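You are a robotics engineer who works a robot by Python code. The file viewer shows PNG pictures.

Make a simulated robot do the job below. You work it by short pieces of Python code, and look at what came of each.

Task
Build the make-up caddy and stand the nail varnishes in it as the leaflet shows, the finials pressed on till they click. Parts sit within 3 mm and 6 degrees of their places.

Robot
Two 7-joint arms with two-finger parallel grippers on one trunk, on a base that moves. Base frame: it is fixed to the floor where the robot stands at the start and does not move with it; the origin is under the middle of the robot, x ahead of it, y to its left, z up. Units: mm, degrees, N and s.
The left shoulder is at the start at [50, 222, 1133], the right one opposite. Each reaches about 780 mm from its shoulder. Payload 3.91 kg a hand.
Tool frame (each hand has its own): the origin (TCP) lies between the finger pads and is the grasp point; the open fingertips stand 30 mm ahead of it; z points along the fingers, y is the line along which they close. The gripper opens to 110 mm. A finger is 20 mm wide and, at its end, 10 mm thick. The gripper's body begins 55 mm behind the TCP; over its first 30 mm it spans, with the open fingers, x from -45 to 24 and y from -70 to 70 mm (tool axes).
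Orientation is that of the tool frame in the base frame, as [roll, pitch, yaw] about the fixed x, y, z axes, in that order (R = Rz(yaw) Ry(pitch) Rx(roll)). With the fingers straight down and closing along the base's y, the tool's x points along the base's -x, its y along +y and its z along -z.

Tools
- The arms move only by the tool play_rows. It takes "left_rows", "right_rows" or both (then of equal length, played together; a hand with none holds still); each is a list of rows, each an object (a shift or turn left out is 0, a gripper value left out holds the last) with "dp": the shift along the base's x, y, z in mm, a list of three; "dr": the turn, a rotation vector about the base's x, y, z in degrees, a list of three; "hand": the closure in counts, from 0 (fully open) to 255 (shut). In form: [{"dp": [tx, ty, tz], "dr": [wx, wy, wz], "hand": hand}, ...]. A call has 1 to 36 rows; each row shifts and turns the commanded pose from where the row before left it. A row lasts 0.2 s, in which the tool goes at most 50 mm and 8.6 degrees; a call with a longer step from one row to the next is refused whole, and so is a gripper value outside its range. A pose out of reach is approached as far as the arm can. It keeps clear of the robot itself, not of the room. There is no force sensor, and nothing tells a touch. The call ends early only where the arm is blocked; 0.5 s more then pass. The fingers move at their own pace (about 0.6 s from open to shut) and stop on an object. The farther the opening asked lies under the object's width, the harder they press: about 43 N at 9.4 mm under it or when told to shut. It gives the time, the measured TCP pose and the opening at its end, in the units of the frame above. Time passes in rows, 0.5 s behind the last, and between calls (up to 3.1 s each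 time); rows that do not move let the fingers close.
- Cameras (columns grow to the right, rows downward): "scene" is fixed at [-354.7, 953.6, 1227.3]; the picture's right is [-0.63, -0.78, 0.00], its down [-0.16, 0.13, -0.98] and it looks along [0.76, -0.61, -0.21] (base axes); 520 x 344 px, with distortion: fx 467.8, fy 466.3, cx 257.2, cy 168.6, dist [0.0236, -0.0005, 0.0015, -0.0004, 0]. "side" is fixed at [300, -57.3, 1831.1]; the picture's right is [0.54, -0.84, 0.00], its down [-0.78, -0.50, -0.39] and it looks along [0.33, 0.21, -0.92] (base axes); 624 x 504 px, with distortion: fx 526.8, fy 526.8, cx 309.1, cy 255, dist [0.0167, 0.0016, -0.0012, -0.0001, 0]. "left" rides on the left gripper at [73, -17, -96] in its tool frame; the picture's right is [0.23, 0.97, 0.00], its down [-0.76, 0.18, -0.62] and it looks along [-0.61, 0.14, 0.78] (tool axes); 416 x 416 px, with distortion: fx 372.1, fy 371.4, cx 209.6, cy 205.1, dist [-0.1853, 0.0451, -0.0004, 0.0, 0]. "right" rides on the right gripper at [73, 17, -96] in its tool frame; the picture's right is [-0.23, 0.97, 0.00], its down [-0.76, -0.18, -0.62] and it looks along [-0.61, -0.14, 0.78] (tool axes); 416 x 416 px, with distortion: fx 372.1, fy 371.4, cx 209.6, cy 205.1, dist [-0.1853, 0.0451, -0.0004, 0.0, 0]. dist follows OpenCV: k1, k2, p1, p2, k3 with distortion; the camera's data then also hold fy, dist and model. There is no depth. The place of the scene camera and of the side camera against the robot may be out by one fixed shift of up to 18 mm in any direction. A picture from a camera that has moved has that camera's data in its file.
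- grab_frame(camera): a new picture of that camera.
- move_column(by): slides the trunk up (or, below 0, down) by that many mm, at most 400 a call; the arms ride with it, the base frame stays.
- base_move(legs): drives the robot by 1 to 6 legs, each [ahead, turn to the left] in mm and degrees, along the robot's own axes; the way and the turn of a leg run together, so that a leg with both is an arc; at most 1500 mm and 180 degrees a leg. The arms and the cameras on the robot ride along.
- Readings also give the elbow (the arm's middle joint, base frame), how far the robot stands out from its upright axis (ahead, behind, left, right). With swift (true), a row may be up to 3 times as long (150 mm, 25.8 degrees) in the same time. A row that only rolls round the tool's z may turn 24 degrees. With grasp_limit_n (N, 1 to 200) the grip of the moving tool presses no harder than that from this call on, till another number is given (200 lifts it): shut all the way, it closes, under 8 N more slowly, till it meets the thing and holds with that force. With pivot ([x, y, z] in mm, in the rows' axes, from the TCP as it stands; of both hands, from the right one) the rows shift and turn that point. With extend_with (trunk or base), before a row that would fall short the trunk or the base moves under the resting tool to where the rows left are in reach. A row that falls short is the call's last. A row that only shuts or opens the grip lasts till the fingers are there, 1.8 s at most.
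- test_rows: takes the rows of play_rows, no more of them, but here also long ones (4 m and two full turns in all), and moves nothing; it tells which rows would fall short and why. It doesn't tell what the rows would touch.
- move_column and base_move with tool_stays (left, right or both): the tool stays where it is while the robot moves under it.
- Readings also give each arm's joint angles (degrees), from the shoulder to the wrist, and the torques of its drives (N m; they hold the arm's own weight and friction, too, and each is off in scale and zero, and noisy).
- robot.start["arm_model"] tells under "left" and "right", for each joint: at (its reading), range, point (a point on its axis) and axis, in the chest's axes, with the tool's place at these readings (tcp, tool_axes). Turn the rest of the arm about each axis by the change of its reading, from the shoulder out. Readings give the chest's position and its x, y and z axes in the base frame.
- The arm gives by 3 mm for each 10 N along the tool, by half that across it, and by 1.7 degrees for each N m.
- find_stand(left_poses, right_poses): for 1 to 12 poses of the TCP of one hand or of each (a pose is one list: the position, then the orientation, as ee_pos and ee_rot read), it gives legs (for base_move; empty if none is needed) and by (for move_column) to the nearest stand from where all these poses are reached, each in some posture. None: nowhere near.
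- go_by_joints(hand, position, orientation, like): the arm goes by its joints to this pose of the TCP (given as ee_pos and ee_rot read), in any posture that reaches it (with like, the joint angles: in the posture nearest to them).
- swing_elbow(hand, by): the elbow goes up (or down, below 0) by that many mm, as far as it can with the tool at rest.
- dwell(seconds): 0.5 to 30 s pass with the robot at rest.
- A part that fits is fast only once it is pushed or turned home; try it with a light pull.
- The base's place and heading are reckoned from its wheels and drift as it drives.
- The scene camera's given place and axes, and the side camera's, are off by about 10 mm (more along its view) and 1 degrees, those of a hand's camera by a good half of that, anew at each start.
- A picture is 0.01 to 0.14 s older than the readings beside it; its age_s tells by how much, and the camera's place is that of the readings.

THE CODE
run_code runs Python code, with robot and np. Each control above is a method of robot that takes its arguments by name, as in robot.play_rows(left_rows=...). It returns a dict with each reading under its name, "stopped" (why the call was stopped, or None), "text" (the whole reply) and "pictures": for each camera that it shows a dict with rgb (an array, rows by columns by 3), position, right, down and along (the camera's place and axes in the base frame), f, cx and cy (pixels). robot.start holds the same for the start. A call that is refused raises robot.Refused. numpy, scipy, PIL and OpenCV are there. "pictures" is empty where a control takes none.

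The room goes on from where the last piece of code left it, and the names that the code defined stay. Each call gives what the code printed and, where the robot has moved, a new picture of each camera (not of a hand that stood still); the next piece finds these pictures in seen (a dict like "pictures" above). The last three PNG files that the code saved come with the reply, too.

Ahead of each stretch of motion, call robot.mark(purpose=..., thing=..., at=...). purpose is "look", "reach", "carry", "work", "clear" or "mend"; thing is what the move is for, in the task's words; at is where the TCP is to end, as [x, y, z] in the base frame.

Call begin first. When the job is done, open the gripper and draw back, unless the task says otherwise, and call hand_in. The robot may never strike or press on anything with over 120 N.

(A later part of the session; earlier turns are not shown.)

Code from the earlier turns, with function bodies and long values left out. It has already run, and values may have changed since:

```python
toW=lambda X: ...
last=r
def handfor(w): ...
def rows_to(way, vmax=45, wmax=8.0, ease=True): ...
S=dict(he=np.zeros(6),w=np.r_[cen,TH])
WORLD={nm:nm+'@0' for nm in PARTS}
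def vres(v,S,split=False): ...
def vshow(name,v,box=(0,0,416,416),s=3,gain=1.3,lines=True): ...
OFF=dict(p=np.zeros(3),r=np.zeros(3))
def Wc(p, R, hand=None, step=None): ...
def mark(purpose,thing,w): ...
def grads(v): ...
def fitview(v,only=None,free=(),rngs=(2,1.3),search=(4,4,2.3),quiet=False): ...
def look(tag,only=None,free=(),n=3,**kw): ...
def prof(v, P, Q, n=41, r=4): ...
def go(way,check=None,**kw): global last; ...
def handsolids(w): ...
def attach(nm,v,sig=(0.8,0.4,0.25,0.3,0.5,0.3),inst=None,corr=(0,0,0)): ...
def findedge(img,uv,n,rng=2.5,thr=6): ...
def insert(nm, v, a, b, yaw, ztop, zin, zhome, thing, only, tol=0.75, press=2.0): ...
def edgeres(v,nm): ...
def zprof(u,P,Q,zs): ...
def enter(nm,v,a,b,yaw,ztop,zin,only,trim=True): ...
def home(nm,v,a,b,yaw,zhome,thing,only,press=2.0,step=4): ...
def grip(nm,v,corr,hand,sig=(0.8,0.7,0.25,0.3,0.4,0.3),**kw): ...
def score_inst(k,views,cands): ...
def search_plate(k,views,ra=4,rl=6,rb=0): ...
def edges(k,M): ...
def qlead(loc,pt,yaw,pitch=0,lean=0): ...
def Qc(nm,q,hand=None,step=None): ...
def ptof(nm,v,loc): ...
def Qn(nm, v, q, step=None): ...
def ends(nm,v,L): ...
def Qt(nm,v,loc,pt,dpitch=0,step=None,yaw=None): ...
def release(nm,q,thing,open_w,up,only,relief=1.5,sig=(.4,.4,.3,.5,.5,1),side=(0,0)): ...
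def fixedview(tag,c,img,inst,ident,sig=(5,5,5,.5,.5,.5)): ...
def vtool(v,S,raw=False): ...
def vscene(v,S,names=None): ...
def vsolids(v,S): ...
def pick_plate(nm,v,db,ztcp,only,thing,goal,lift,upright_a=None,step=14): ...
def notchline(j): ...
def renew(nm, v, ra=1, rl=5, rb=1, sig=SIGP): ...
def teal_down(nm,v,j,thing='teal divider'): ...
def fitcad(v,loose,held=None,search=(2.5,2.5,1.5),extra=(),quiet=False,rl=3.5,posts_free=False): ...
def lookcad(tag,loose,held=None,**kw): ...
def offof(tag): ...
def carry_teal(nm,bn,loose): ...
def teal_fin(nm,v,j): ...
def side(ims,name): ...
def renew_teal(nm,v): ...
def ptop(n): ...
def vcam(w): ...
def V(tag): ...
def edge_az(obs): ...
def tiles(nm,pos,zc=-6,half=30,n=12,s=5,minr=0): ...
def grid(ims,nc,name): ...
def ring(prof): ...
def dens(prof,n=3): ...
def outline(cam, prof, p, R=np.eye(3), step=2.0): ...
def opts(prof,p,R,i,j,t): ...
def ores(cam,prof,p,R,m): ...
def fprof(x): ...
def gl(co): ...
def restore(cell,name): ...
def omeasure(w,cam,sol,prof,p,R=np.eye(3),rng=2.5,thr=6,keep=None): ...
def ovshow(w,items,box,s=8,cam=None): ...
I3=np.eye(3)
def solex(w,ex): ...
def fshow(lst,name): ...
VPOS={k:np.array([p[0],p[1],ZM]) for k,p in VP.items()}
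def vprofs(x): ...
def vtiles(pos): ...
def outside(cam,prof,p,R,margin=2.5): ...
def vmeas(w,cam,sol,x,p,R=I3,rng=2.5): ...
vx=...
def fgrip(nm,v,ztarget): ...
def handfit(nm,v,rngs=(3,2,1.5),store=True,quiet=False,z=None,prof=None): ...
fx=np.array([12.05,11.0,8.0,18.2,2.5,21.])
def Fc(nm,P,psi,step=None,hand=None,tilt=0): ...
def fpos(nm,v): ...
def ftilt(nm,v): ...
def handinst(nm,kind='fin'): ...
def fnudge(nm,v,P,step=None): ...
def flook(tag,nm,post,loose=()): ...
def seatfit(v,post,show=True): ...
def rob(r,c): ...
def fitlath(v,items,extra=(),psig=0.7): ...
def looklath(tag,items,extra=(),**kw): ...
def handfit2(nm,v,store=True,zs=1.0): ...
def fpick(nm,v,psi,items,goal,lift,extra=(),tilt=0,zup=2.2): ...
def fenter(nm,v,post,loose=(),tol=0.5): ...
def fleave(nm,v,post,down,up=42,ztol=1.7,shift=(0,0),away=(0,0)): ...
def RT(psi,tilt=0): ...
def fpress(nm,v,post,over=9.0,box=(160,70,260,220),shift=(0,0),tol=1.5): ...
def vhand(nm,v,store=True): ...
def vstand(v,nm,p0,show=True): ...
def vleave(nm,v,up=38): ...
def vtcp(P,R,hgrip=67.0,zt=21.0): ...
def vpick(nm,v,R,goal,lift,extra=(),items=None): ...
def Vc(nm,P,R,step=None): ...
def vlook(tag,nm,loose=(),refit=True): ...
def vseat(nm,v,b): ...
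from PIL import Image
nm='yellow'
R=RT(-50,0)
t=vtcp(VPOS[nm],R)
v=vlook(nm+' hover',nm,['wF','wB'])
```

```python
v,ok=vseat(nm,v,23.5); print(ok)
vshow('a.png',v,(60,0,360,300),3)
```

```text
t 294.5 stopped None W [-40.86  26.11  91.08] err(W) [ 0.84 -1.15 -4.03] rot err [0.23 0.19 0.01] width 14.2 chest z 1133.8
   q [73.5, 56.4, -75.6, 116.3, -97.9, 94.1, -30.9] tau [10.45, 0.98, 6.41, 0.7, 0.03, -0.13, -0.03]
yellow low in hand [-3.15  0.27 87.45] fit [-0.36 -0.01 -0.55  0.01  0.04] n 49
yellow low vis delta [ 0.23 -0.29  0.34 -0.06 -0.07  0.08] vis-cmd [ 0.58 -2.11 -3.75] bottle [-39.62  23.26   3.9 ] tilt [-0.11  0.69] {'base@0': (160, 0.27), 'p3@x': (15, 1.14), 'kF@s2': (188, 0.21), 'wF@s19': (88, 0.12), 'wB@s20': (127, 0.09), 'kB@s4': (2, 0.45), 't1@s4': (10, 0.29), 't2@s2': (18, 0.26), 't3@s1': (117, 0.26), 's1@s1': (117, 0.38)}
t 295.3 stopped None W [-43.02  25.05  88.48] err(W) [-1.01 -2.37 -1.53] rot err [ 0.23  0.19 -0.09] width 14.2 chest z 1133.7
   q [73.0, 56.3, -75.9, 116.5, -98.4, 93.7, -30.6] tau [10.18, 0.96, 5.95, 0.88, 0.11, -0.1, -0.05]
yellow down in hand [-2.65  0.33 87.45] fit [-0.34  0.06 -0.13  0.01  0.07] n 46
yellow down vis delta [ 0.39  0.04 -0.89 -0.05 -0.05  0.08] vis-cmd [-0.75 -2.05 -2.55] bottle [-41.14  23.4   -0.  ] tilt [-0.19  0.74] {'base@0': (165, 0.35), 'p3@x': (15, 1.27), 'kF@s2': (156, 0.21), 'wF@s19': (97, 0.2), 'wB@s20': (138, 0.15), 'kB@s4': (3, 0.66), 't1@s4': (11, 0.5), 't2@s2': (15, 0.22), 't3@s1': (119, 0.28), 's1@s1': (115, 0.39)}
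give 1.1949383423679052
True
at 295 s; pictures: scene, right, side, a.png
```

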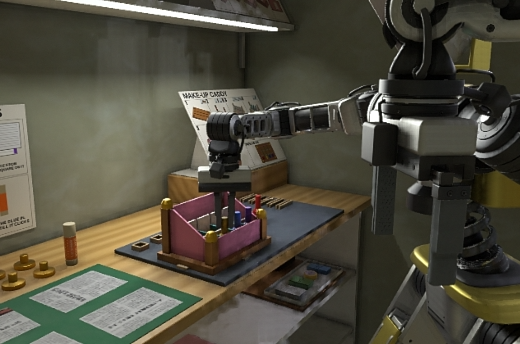

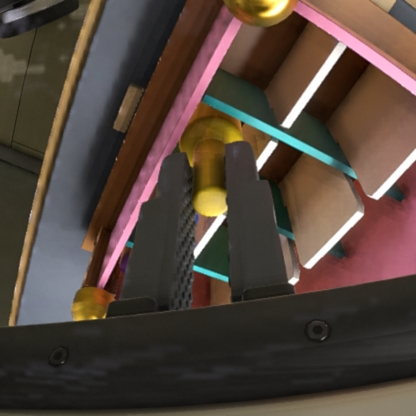

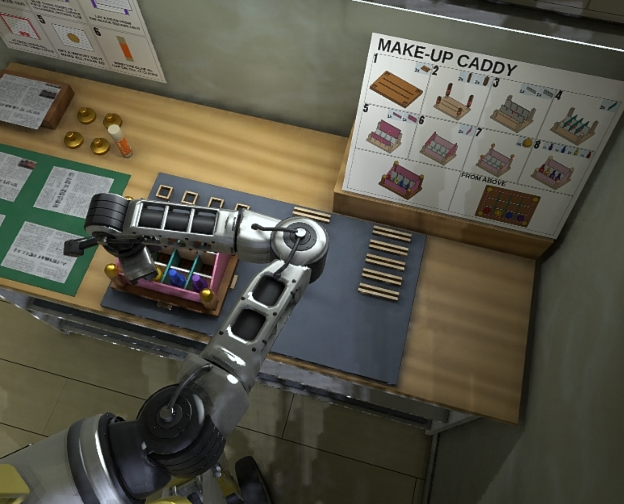

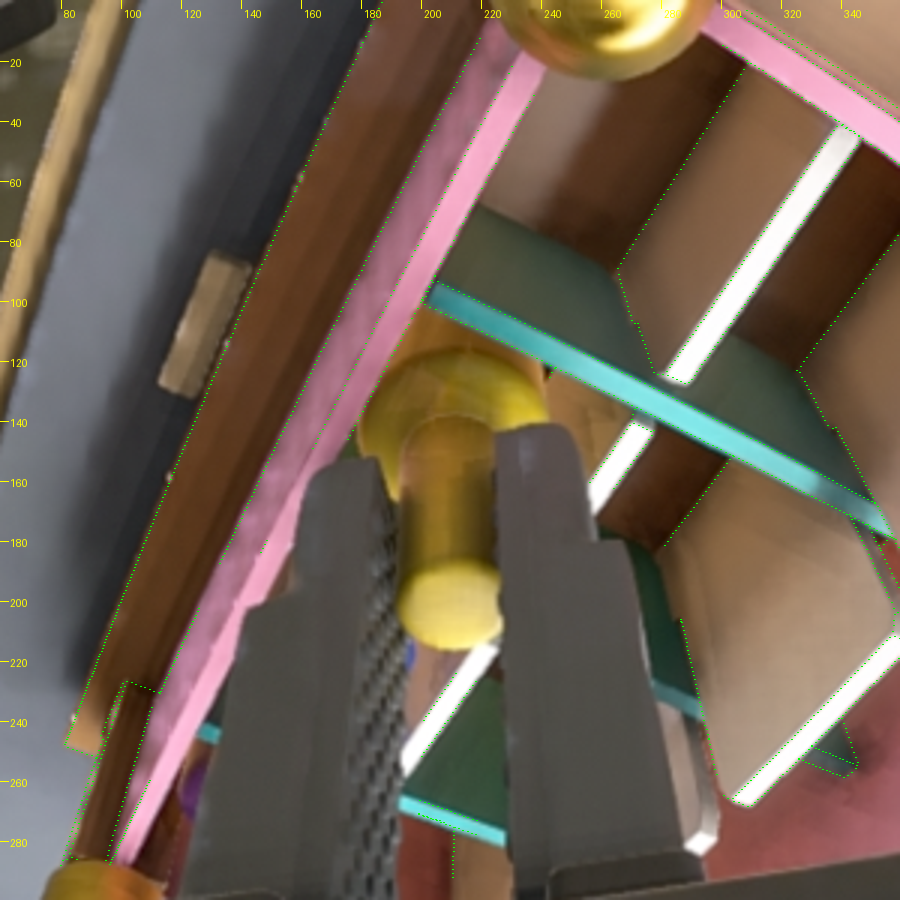

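```python
v=vleave(nm,v)
for k in ('blue','purple'):
    try: vstand(v,k,VPOS[k])
    except Exception as e: print(k,e)
```

```text
t 296.7 stopped None W [-41.53  24.75 125.48] err(W) [ 0.48 -2.66 -2.53] rot err [ 0.29  0.12 -0.09] width 27.4 chest z 1133.7
   q [76.9, 56.2, -73.0, 116.9, -93.7, 98.3, -30.0] tau [10.59, -0.44, 5.94, 0.16, 0.13, 0.02, -0.12]
yellow stands at [-40.76  24.59   0.04  -0.    -0.05] n 75 med 0.26599999999999996
blue stands at [-40.89 -23.39  -0.     0.01   0.04] n 27 med 0.13299999999999998
purple need at least one array to concatenate
at 297 s; pictures: scene, right, side, a.png
```

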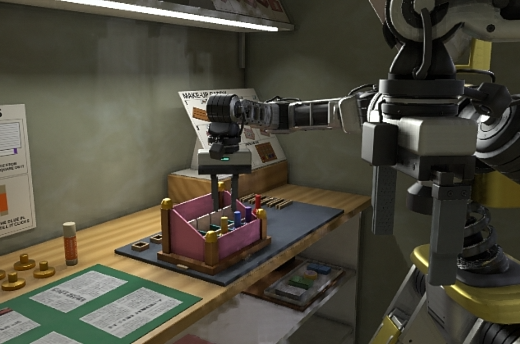

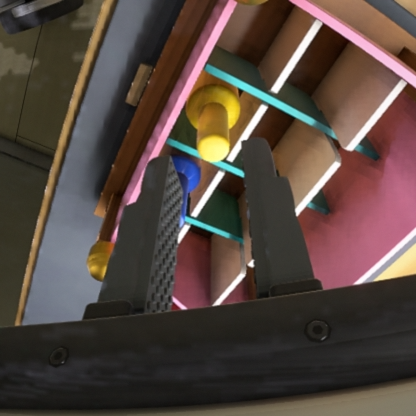

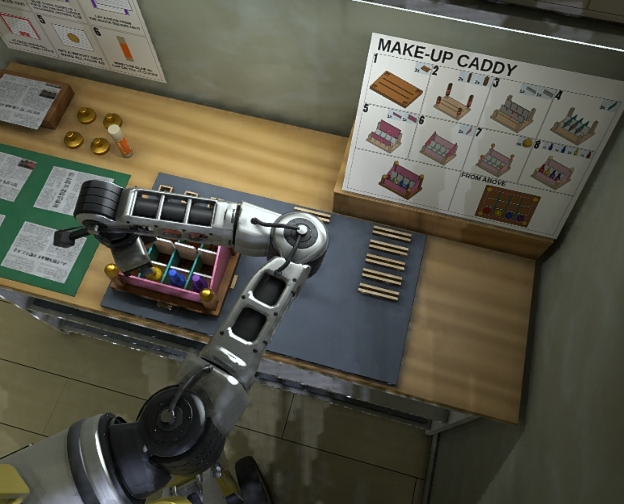

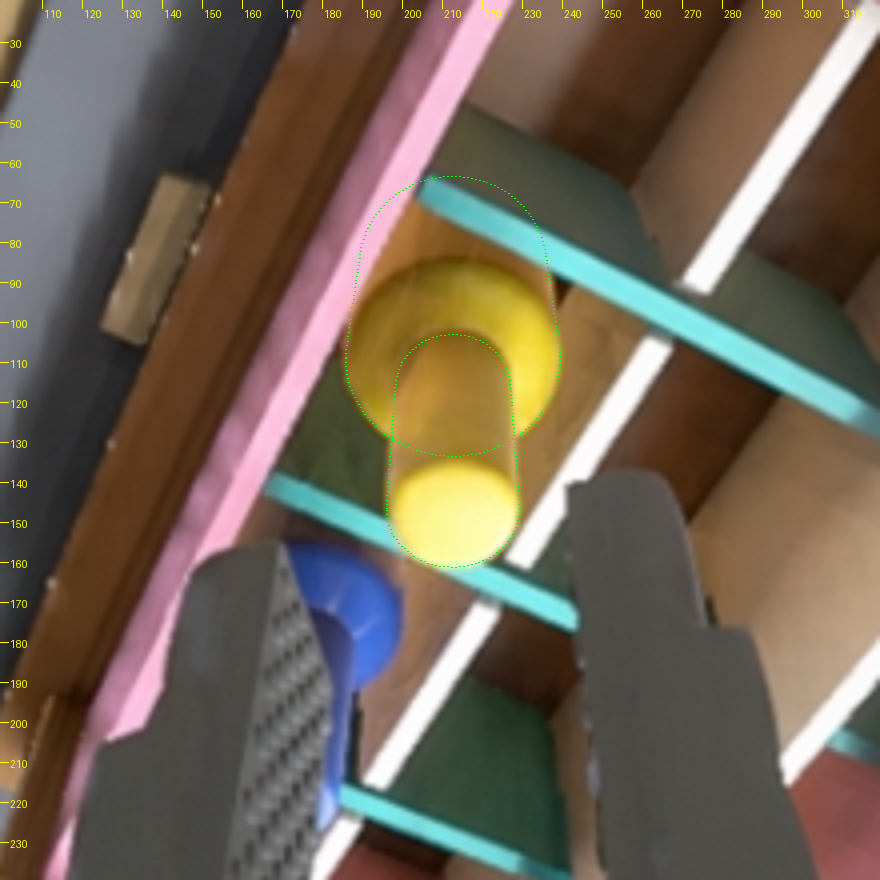

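```python
nm='red'
OFF['p']=np.array([-0.5,-1.8,-2.2]); OFF['r']=np.zeros(3)
for psi,tilt in [(-75,0),(-75,5),(-70,0)]:
    R=RT(psi,tilt); t=vtcp(VPOS[nm],R); g=vtcp([-40.1,70.7,0],R)
    way=[Wc([-30,-40,136],RT(-58,0),hand=handfor(30),step=35),Wc([-10,-130,136],RT(-70,0),step=45),Wc(t+[-3,8,48],R,step=36),Wc(t+[0,0,29],R,step=20),Wc(t,R,step=30),Wc(t+[0,0,20],R),Wc(t+[-20,35,90],R),Wc(vtcp([-25,-120,94],R),R),Wc(vtcp([-38,20,94],R),R),Wc(vtcp([-40,62,90],R),R),Wc(g+[0,0,57],R),Wc(g,R)]
    rows,_,_,_=rows_to(way)
    print(psi,tilt,len(rows),t.round(1),robot.test_rows(right_rows=rows)['text'][:600])
print(fprof(fx).round(1))
print([k for k in WORLD]); print(last['left_ee_pos'],toW(np.array(last['left_ee_pos'])))
```

```text
-75 0 24 [  32.5 -223.9   72.2] every row is in reach
-75 5 24 [  33.  -225.6   72.1] every row is in reach
-70 0 24 [  32.5 -223.9   72.2] every row is in reach
Traceback (most recent call last):
  File "code198", line 8, in <module>
    print(fprof(fx).round(1))
          ^^^^^^^^^^^^^^^
AttributeError: 'list' object has no attribute 'round'. Did you mean: 'count'?
at 297 s; pictures: scene, side
```

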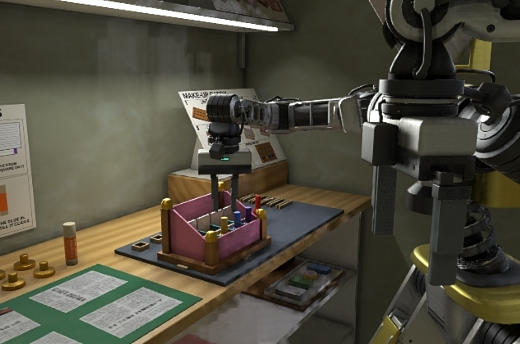

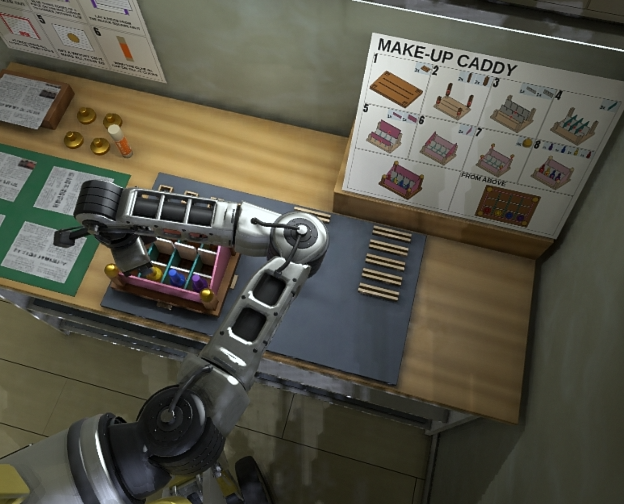

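```python
print(np.round(fprof(fx),1).tolist(), toW(np.array(last['left_ee_pos'])))
R=RT(-75,0); t=vtcp(VPOS[nm],R)
mark('reach',nm+' nail varnish',t)
go([Wc([-30,-40,135],RT(-58,0),hand=handfor(30),step=35),Wc([-10,-128,135],RT(-70,0),step=46),Wc(t+[-3,8,48],R,step=36),Wc(t+[0,0,29],R,step=20)])
v=looklath('over '+nm,[nm],extra=[]); print(VPOS[nm])
ovshow(v,[(Q,VPOS[nm],I3) for Q in vprofs(vx)],(100,20,320,280),4).save('a.png')
```

```text
[[12.0, 0.0], [12.0, 11.0], [8.0, 18.2], [2.5, 21.0]] [-525.1   380.82  252.58]
t 299.0 stopped None W [  33.54 -223.68  102.48] err(W) [ 0.51 -1.6  -0.92] rot err [ 0.22 -0.04  0.11] width 30.4 chest z 1130.5
   q [68.6, 103.5, -75.0, 118.1, -88.4, 82.3, -49.3] tau [3.78, 2.65, 5.78, -0.95, 0.04, -0.08, -0.09]
over red vis delta [ 0.42  0.18 -0.26 -0.   -0.    0.  ] shift [-0.25 -0.11] tcp [  32.54 -223.3   102.24] vis-cmd [-0.49 -1.23 -1.16] n 132
[  32.66 -223.88  -15.8 ]
at 299 s; pictures: scene, right, side, a.png
```

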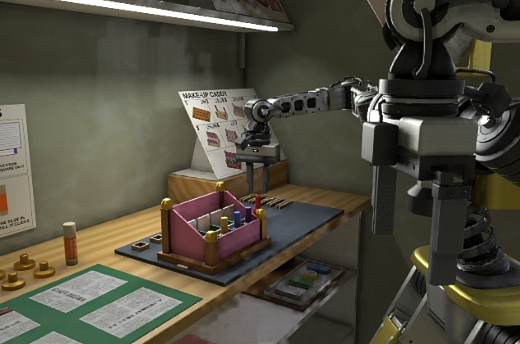

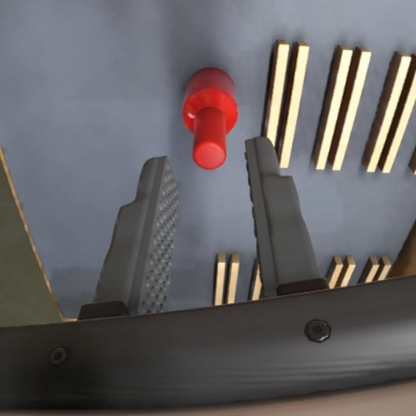

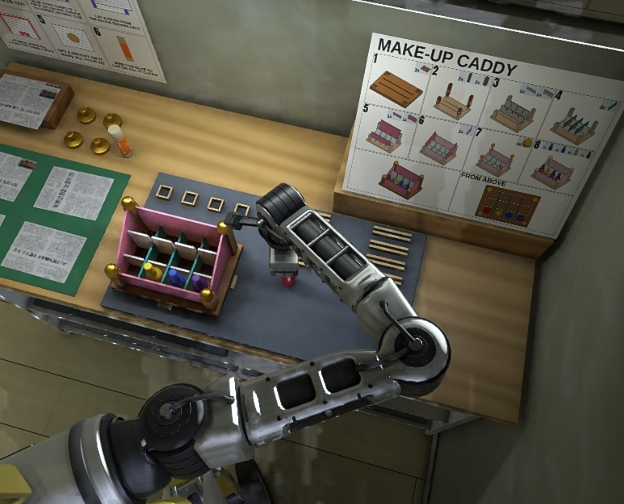

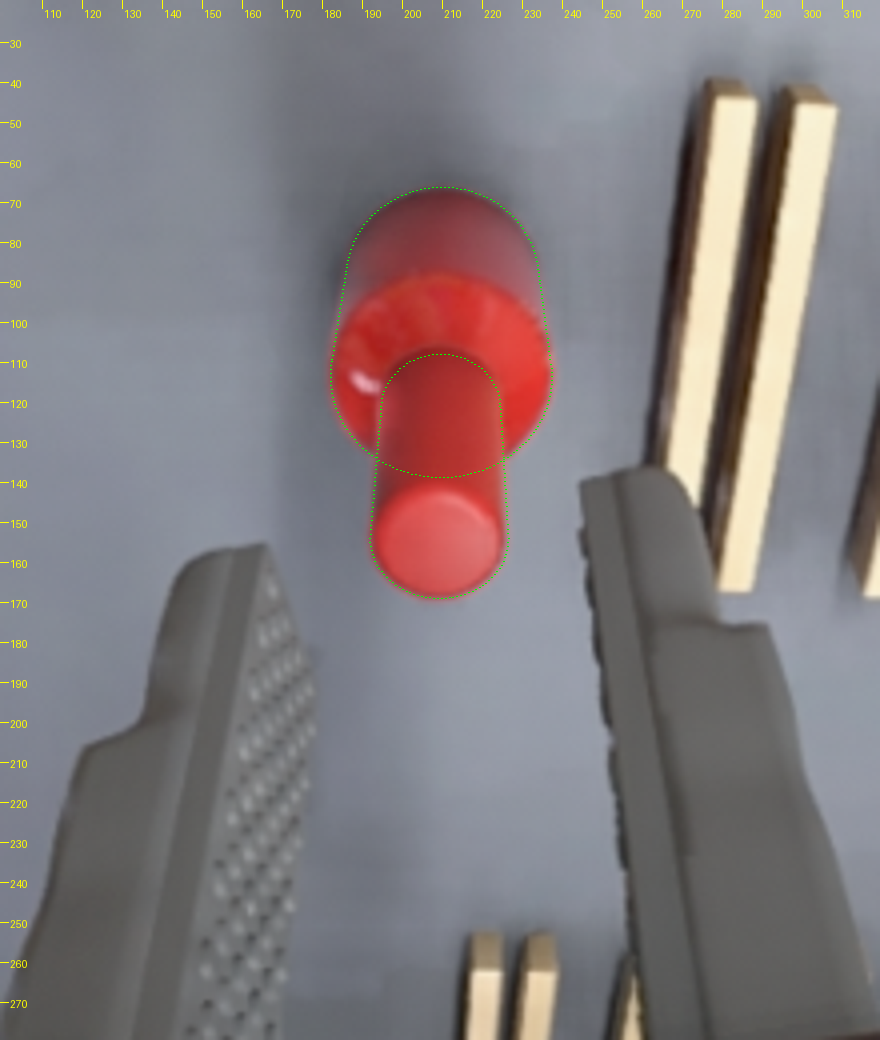

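```python
v=vpick(nm,v,R,vtcp([-40.1,70.7,0],R),lift=[[-22,30,88]])
```

```text
t 300.1 stopped None W [  32.64 -224.75   69.68] err(W) [-0.12 -2.   -3.68] rot err [ 0.12 -0.07  0.11] width 30.4 chest z 1130.5
   q [65.6, 102.5, -78.6, 117.5, -91.1, 76.4, -48.9] tau [4.5, 3.26, 6.35, 0.36, 0.09, 0.0, -0.08]
at red vis delta [-0.29 -0.26  0.05 -0.    0.01 -0.  ] shift [0.06 0.05] tcp [  32.75 -224.11   70.51] vis-cmd [-0.01 -1.37 -2.85] n 156
seen in hand [ 0.18 -0.08 86.31] cap [ 0.26  0.01 20.31]
t 300.6 stopped None W [  32.68 -224.65   69.88] err(W) [-0.08 -1.9  -3.48] rot err [ 0.12 -0.07  0.11] width 14.2 chest z 1130.5
   q [65.6, 102.5, -78.6, 117.5, -91.1, 76.4, -48.9] tau [4.38, 3.39, 6.09, -0.3, 0.12, 0.05, -0.1]
t 301.7 stopped None W [  11.03 -192.35  160.68] err(W) [ 0.27  0.39 -0.68] rot err [-0.    0.    0.11] width 14.2 chest z 1130.5
   q [71.3, 100.7, -64.1, 122.6, -83.0, 94.4, -41.4] tau [4.65, 2.11, 5.83, -0.3, 0.14, -0.07, 0.0]
red lifted in hand [-0.32 -0.24 86.31] fit [-0.05 -0.   -0.39  0.47  0.43] n 84
at 302 s; pictures: scene, right, side, b.png
```

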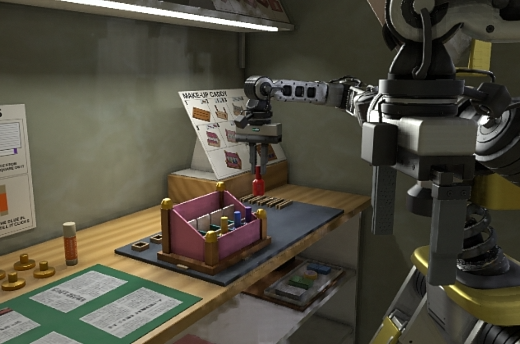

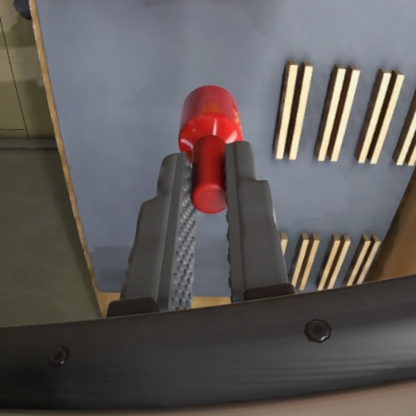

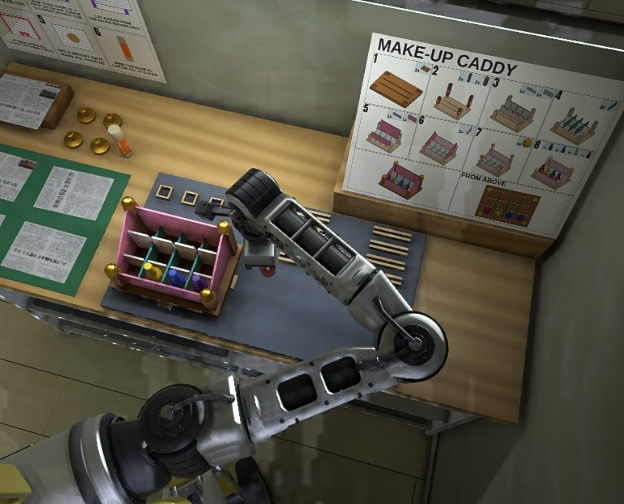

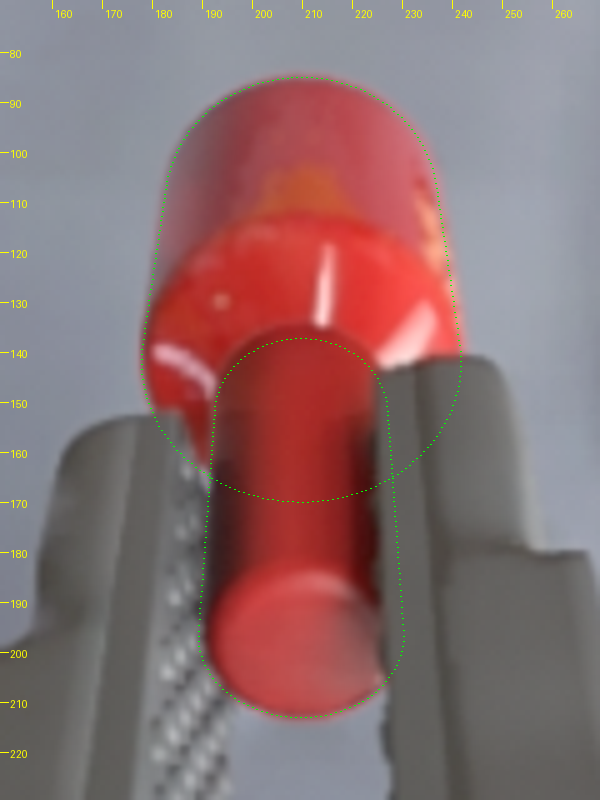

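```python
OFF['p']=np.array([0.0,-1.6,-2.4]); OFF['r']=np.zeros(3)
go([Vc(nm,[-22,-135,95],R,step=40),Vc(nm,[-37,20,95],R,step=42),Vc(nm,[-39,62,90],R,step=24),Vc(nm,[-39.3,69.8,76],R,step=17),Vc(nm,[-39.3,69.8,59],R,step=12)])
v=vlook(nm+' hover',nm,['wF','wB'])
vshow('a.png',v,(60,0,360,300),3)
tp,tR,cam,Es=vscene(v,S)
for k,E in Es.items():
    if len(E): X=E.reshape(-1,3); print(k,X.min(0).round(1),X.max(0).round(1))
```

```text
t 304.5 stopped None W [-39.7   70.5  146.78] err(W) [-0.54 -1.27 -0.93] rot err [ 0.12 -0.07  0.11] width 14.2 chest z 1131.5
   q [83.0, 47.4, -75.8, 108.6, -91.7, 99.9, -4.0] tau [12.77, -0.78, 6.76, -0.35, 0.12, 0.08, -0.09]
red hover in hand [-0.39 -0.13 86.31] fit [ 0.13  0.01 -0.61  0.39  0.47] n 85
red hover vis delta [-0.36  0.34 -0.89 -0.2  -0.03  0.08] vis-cmd [-1.04 -1.59 -2.83] bottle [-40.07  69.72  58.57] tilt [0.18 0.82] {'base@0': (142, 0.18), 'p1@s19': (8, 0.95), 'p2@s16': (60, 0.17), 'p4@s8': (8, 0.39), 'kF@s2': (18, 0.09), 'wF@s20': (31, 0.15), 'wB@s21': (119, 0.11), 'kB@s4': (70, 1.19), 't1@s4': (26, 0.29), 't2@s2': (37, 0.51), 't3@s1': (67, 0.25), 's1@s1': (180, 0.57)}
base@0 [ -77.9 -112.9    0. ] [ 77.9 112.9   0. ]
p1@s19 [-70.9  85.1 -10.5] [-50.5 105.3  51. ]
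p2@s16 [ 50.  85. -10.] [ 69.7 105.  100.8]
p3@x [ -70.2 -104.9  -10.3] [-50.3 -85.2  50.9]
p4@s8 [  49.6 -105.8  -10. ] [ 70.  -85.8 100.9]
kF@s2 [-62.  -89.1  -0. ] [-58.1  89.7  49.5]
wF@s20 [-22.8 -92.5 -10.9] [-18.   92.   43.4]
wB@s21 [ 17.5 -92.1 -10.9] [22.4 92.4 69.8]
kB@s4 [ 57.5 -90.    0.3] [62.2 88.8 98.9]
t1@s4 [-57.6 -49.6  -0. ] [ 57.1 -43.9  43.5]
t2@s2 [-57.9  -2.6  -0.1] [56.8  2.3 43.5]
t3@s1 [-56.8  44.5  -0.4] [57.6 48.8 42.8]
s1@s1 [-54.6  92.6  -0.1] [54.8 96.9 99. ]
s2@s [-54.4 -98.2  -0.1] [ 55.  -93.8  99. ]
at 305 s; pictures: scene, right, side, a.png
```

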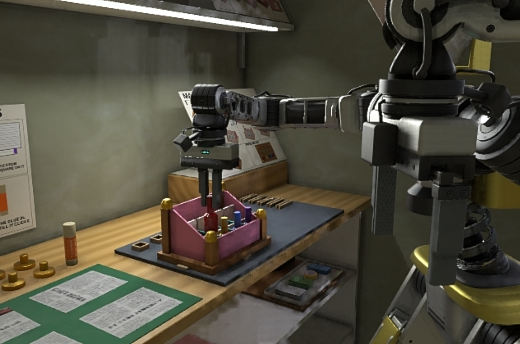

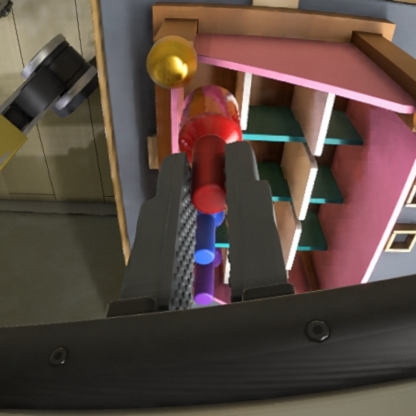

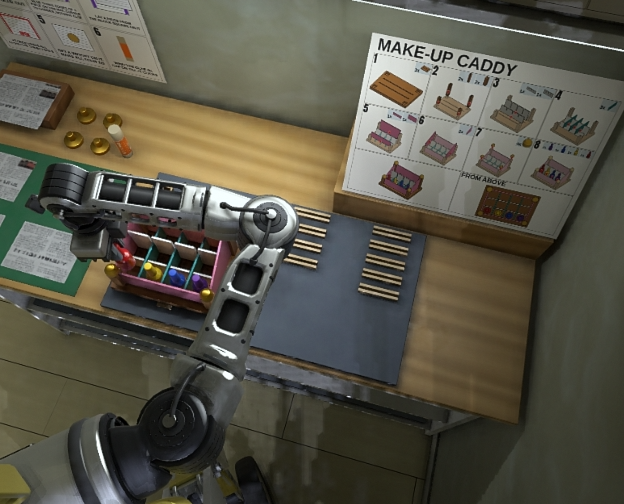

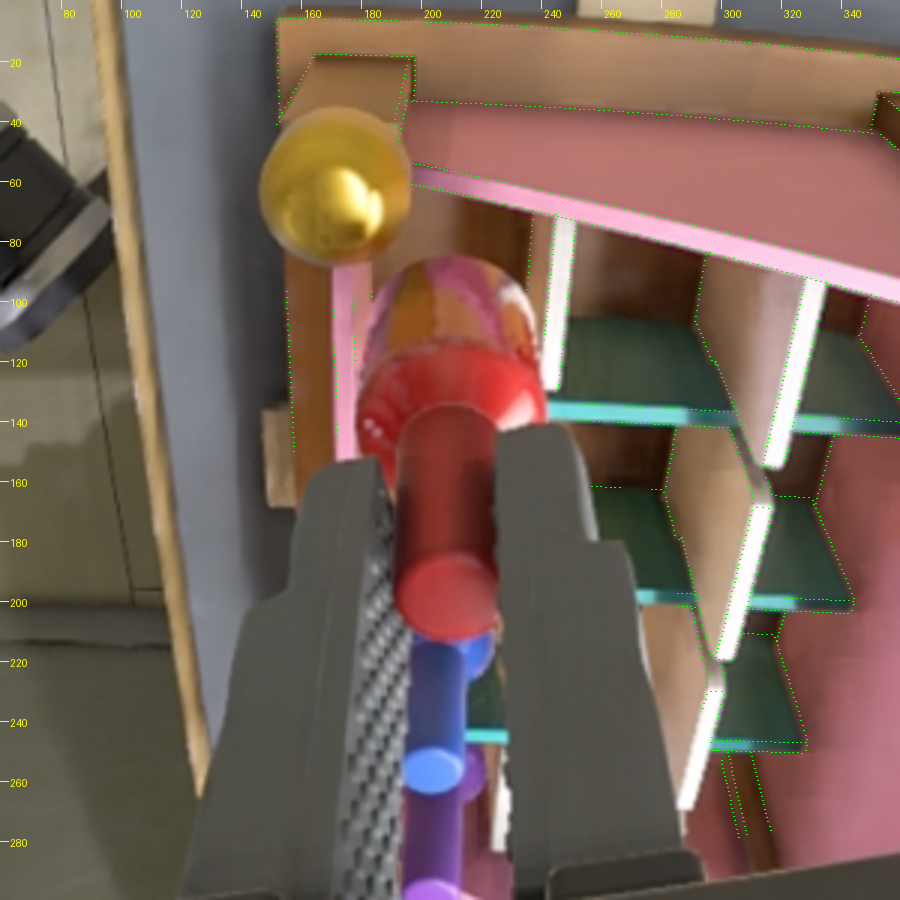

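```python
for k in ('blue','purple'):
    try: vstand(v,k,VPOS[k])
    except Exception as e: print(k,e)
v,ok=vseat(nm,v,70.7); print(ok)
vshow('a.png',v,(60,0,360,300),3)
```

```text
blue stands at [-40.96 -23.64  -0.    -0.01   0.13] n 22 med 0.154
purple need at least one array to concatenate
t 306.0 stopped None W [-38.77  72.61  92.08] err(W) [ 0.42 -0.14 -2.06] rot err [ 0.03 -0.1   0.11] width 14.2 chest z 1131.5
   q [77.2, 47.4, -78.9, 108.1, -97.8, 94.1, -4.9] tau [12.01, -0.77, 6.28, 0.61, 0.11, -0.03, -0.08]
red low in hand [-0.26  0.42 86.31] fit [-0.19  0.04 -0.21 -0.06 -0.29] n 42
red low vis delta [-0.33 -1.01 -1.21 -0.33  0.03  0.14] vis-cmd [ 0.26 -0.93 -3.28] bottle [-39.01  71.29   4.55] tilt [0.31 0.87] {'base@0': (133, 0.2), 'p1@s19': (16, 1.16), 'p2@s16': (27, 0.16), 'wF@s20': (13, 0.13), 'wB@s21': (113, 0.11), 't1@s4': (2, 1.47), 't2@s2': (43, 0.53), 't3@s1': (67, 0.18), 's1@s1': (139, 0.45)}
t 306.8 stopped None W [-40.16  71.61  87.88] err(W) [-0.27 -0.77 -0.5 ] rot err [ 0.05 -0.19  0.11] width 14.2 chest z 1131.5
   q [76.6, 47.5, -79.2, 108.3, -98.5, 93.5, -4.7] tau [11.0, -1.28, 5.49, 0.17, 0.17, -0.45, -0.06]
red down in hand [ 0.5   0.34 86.31] fit [-0.05 -0.    0.32 -0.03  0.28] n 31
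red down vis delta [ 0.11 -0.82 -1.27 -0.3   0.06  0.15] vis-cmd [ 0.19 -1.15 -2.47] bottle [-39.55  70.48  -0.39] tilt [0.15 1.  ] {'base@0': (131, 0.18), 'p1@s19': (19, 1.06), 'p2@s16': (23, 0.18), 'wF@s20': (15, 0.12), 'wB@s21': (112, 0.17), 't1@s4': (1, 0.58), 't2@s2': (47, 0.26), 't3@s1': (68, 0.22), 's1@s1': (200, 0.65)}
give 0.8067394713875871
True
at 307 s; pictures: scene, right, side, a.png
```

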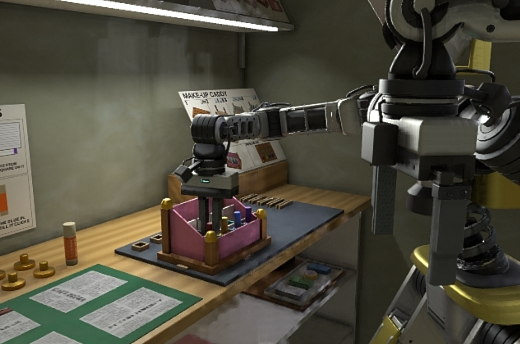

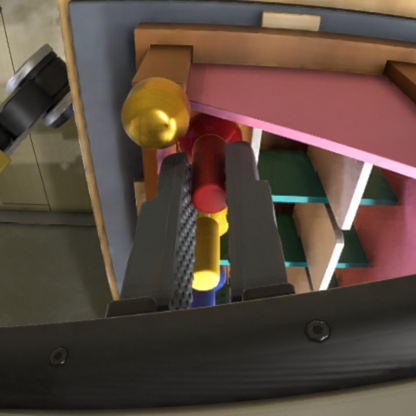

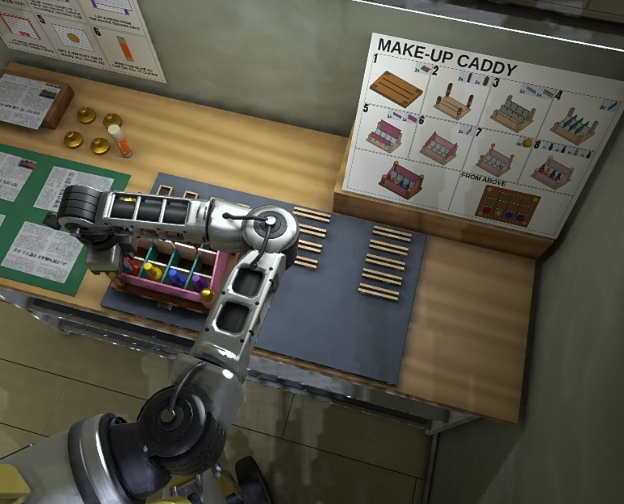

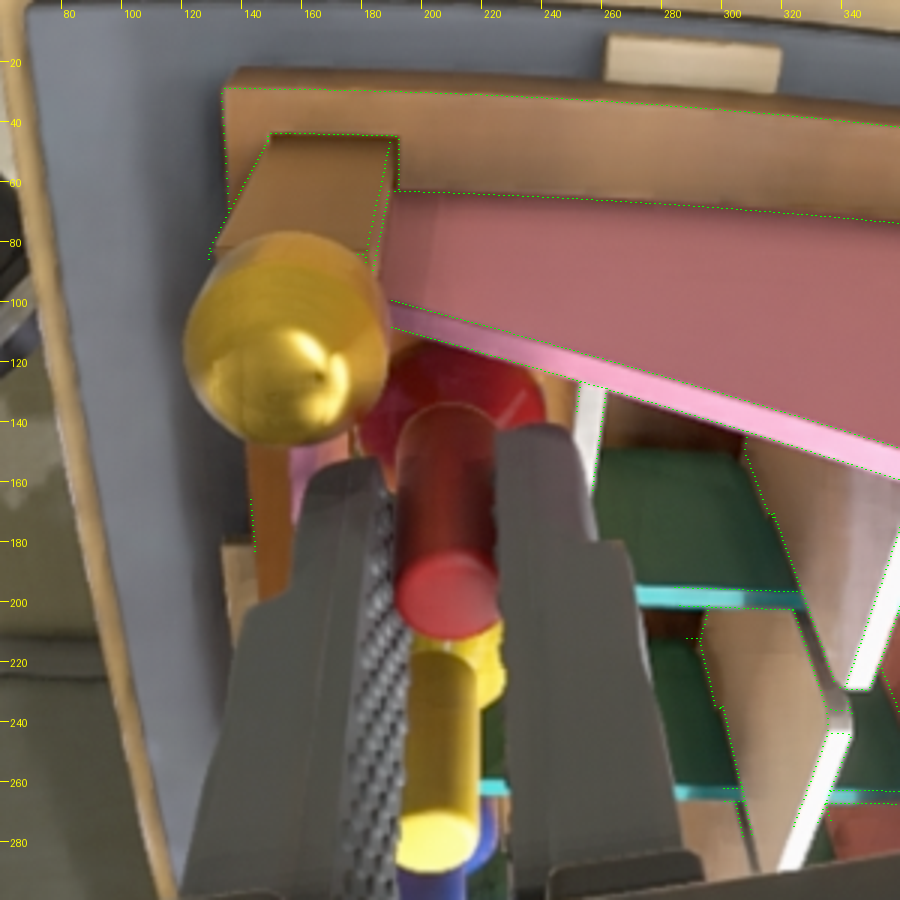

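```python
v=vleave(nm,v,up=57)
res={}
for k in ('red','yellow','blue','purple'):
    try: res[k]=vstand(v,k,VPOS[k])
    except Exception as e: print(k,e); res[k]=(VPOS[k],I3)
ovshow(v,[(Q,)+tuple(res[k]) for k in res for Q in vprofs(vx)],(120,20,300,310),4).save('a.png')
```

```text
t 308.4 stopped None W [-38.84  71.16 142.88] err(W) [ 1.05 -1.22 -2.5 ] rot err [-0.04 -0.22  0.21] width 27.5 chest z 1131.4
   q [82.3, 47.1, -75.3, 108.6, -92.3, 100.2, -3.8] tau [12.39, -1.08, 6.27, 0.02, 0.07, -0.02, -0.04]
red stands at [-39.7   71.93  -0.04  -0.01   0.13] n 60 med 0.27299999999999996
red stands at [-39.7   71.95  -0.04  -0.01   0.14] n 59 med 0.24499999999999997
yellow stands at [-40.87  25.29   0.02   0.05   0.07] n 73 med 0.23099999999999998
blue stands at [-40.92 -23.5   -0.     0.02   0.04] n 59 med 0.26599999999999996
purple stands at [-39.8  -68.73   0.     0.03   0.23] n 42 med 0.175
at 308 s; pictures: scene, right, side, a.png
```

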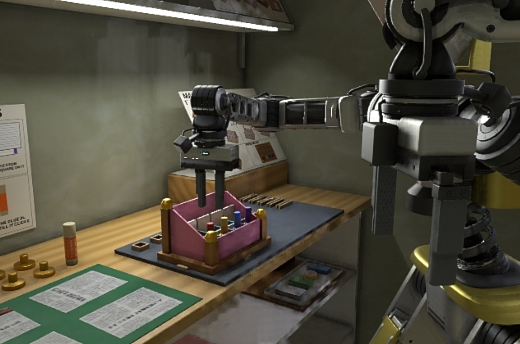

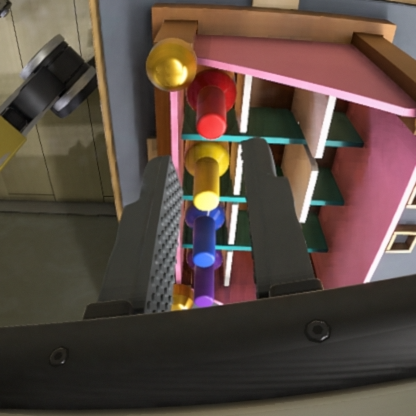

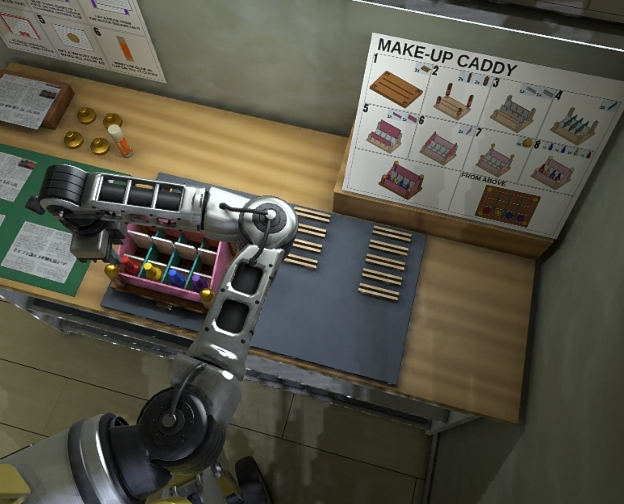

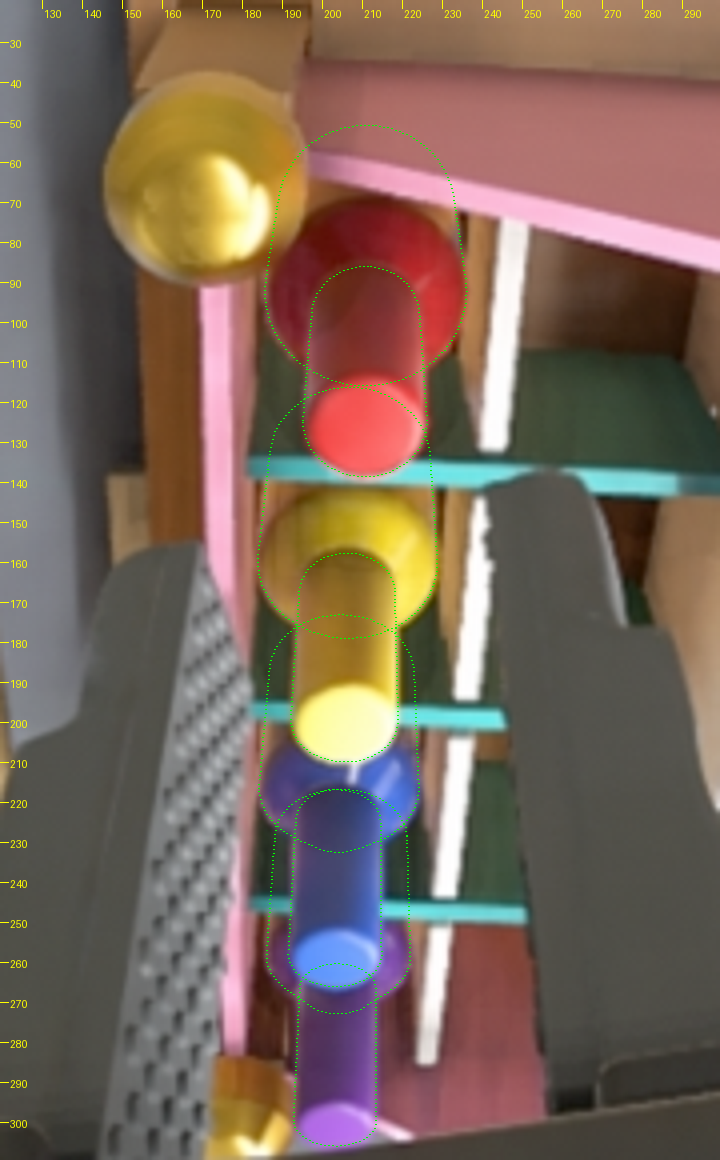

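```python
mark('clear','make-up caddy',[-10,-260,215])
go([Wc([-36,30,165],RT(-68,0),hand=0,step=32),Wc([-32,-62,168],RT(-42,4),step=40)])
v=lookcad('way out',[],None,quiet=True)
res={}
for k in ('red','yellow','blue','purple'):
    try: res[k]=vstand(v,k,VPOS[k])
    except Exception as e: print(k,e); res[k]=(VPOS[k],I3)
ovshow(v,[(Q,)+tuple(res[k]) for k in res for Q in vprofs(vx)],(110,0,340,200),5).save('a.png')
vshow('b.png',v,(0,0,416,330),3)
print({k:(len(r),round(float(np.median(np.abs(r))),2)) for k,r in vres(v,S,True).items()})
```

```text
t 310.1 stopped None W [-31.72 -60.34 167.38] err(W) [ 0.28  0.06 -3.02] rot err [ 0.5  -0.18  0.27] width 109.9 chest z 1131.5
   q [79.7, 75.9, -68.0, 124.0, -82.3, 98.2, -49.0] tau [7.74, -0.27, 5.51, -1.31, 0.11, 0.04, -0.05]
red need at least one array to concatenate
yellow need at least one array to concatenate
blue stands at [-41.31 -24.34  -0.08  -0.01   0.19] n 60 med 0.27299999999999996
purple stands at [-39.98 -69.27  -0.01   0.05   0.18] n 69 med 0.287
{'base@0': (102, 0.16), 'p3@x': (9, 0.6), 'p4@s8': (29, 0.44), 'kF@s2': (105, 0.14), 'wF@s20': (85, 0.15), 'wB@s21': (148, 0.11), 'kB@s4': (90, 0.62), 't1@s4': (109, 0.55), 't2@s2': (49, 0.38), 't3@s1': (11, 0.48), 's2@s': (118, 0.1)}
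at 310 s; pictures: scene, right, side, a.png, b.png
```

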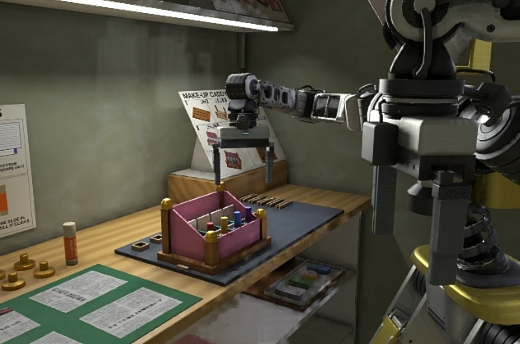

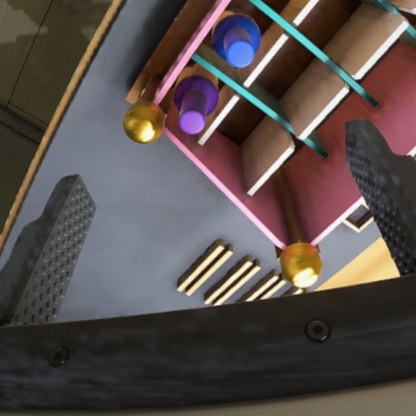

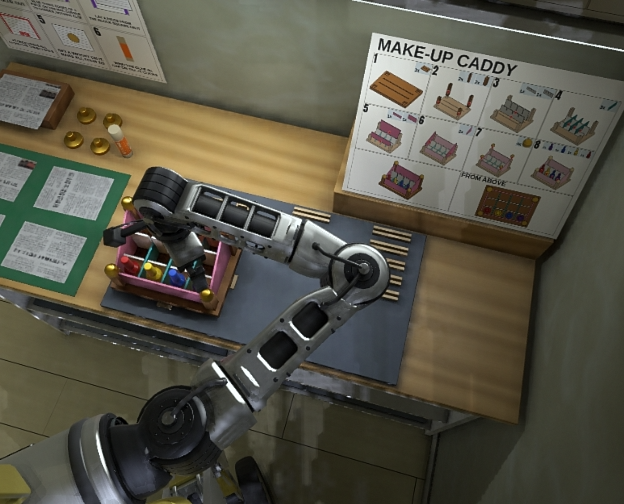

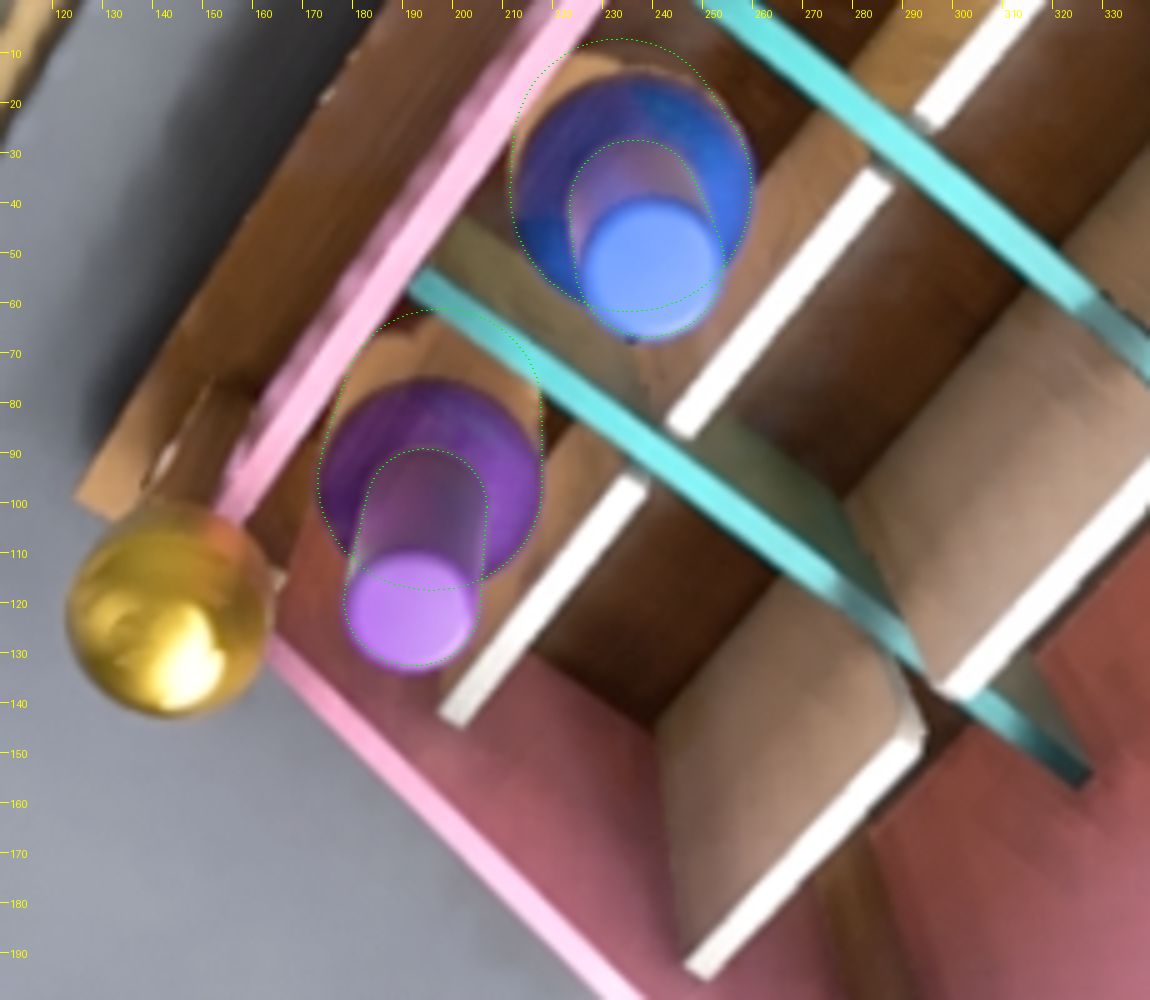

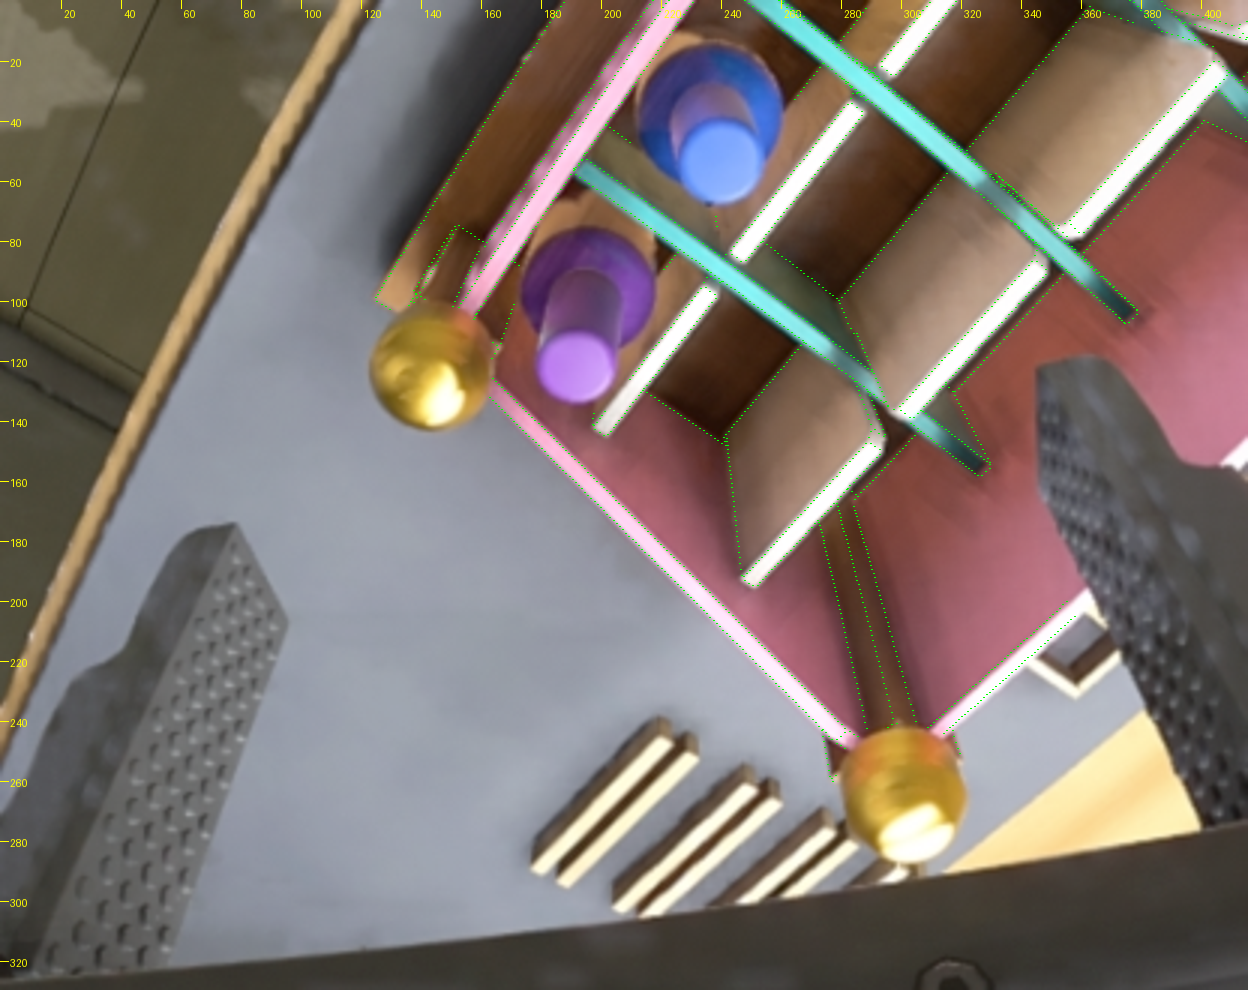

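```python
go([Wc([-10,-260,215],RT(-42,4),step=42)])
def avgcam(c,n=6):
    return np.mean([robot.grab_frame(camera=c)['pictures'][c]['rgb'].astype(float) for _ in range(n)],0).clip(0,255).astype(np.uint8)
s=avgcam('side'); c=avgcam('scene')
A=Image.fromarray(s).crop((90,180,260,330)).resize((850,750),Image.LANCZOS)
B=Image.fromarray(s).crop((360,130,580,240)).resize((1100,550),Image.LANCZOS)
A.save('a.png'); B.save('b.png')
Image.fromarray(c).crop((140,165,300,290)).resize((960,750),Image.LANCZOS).save('c.png')
```

```text
t 311.6 stopped None W [ -10.93 -260.3   214.88] err(W) [-0.93 -1.9  -2.52] rot err [0.56 0.03 0.08] width 109.9 chest z 1133.7
   q [85.5, 112.5, -66.8, 121.0, -74.0, 104.6, -85.9] tau [1.79, -0.89, 6.07, -1.31, 0.2, 0.07, -0.12]
at 312 s; pictures: scene, right, side, a.png, b.png, c.png
```

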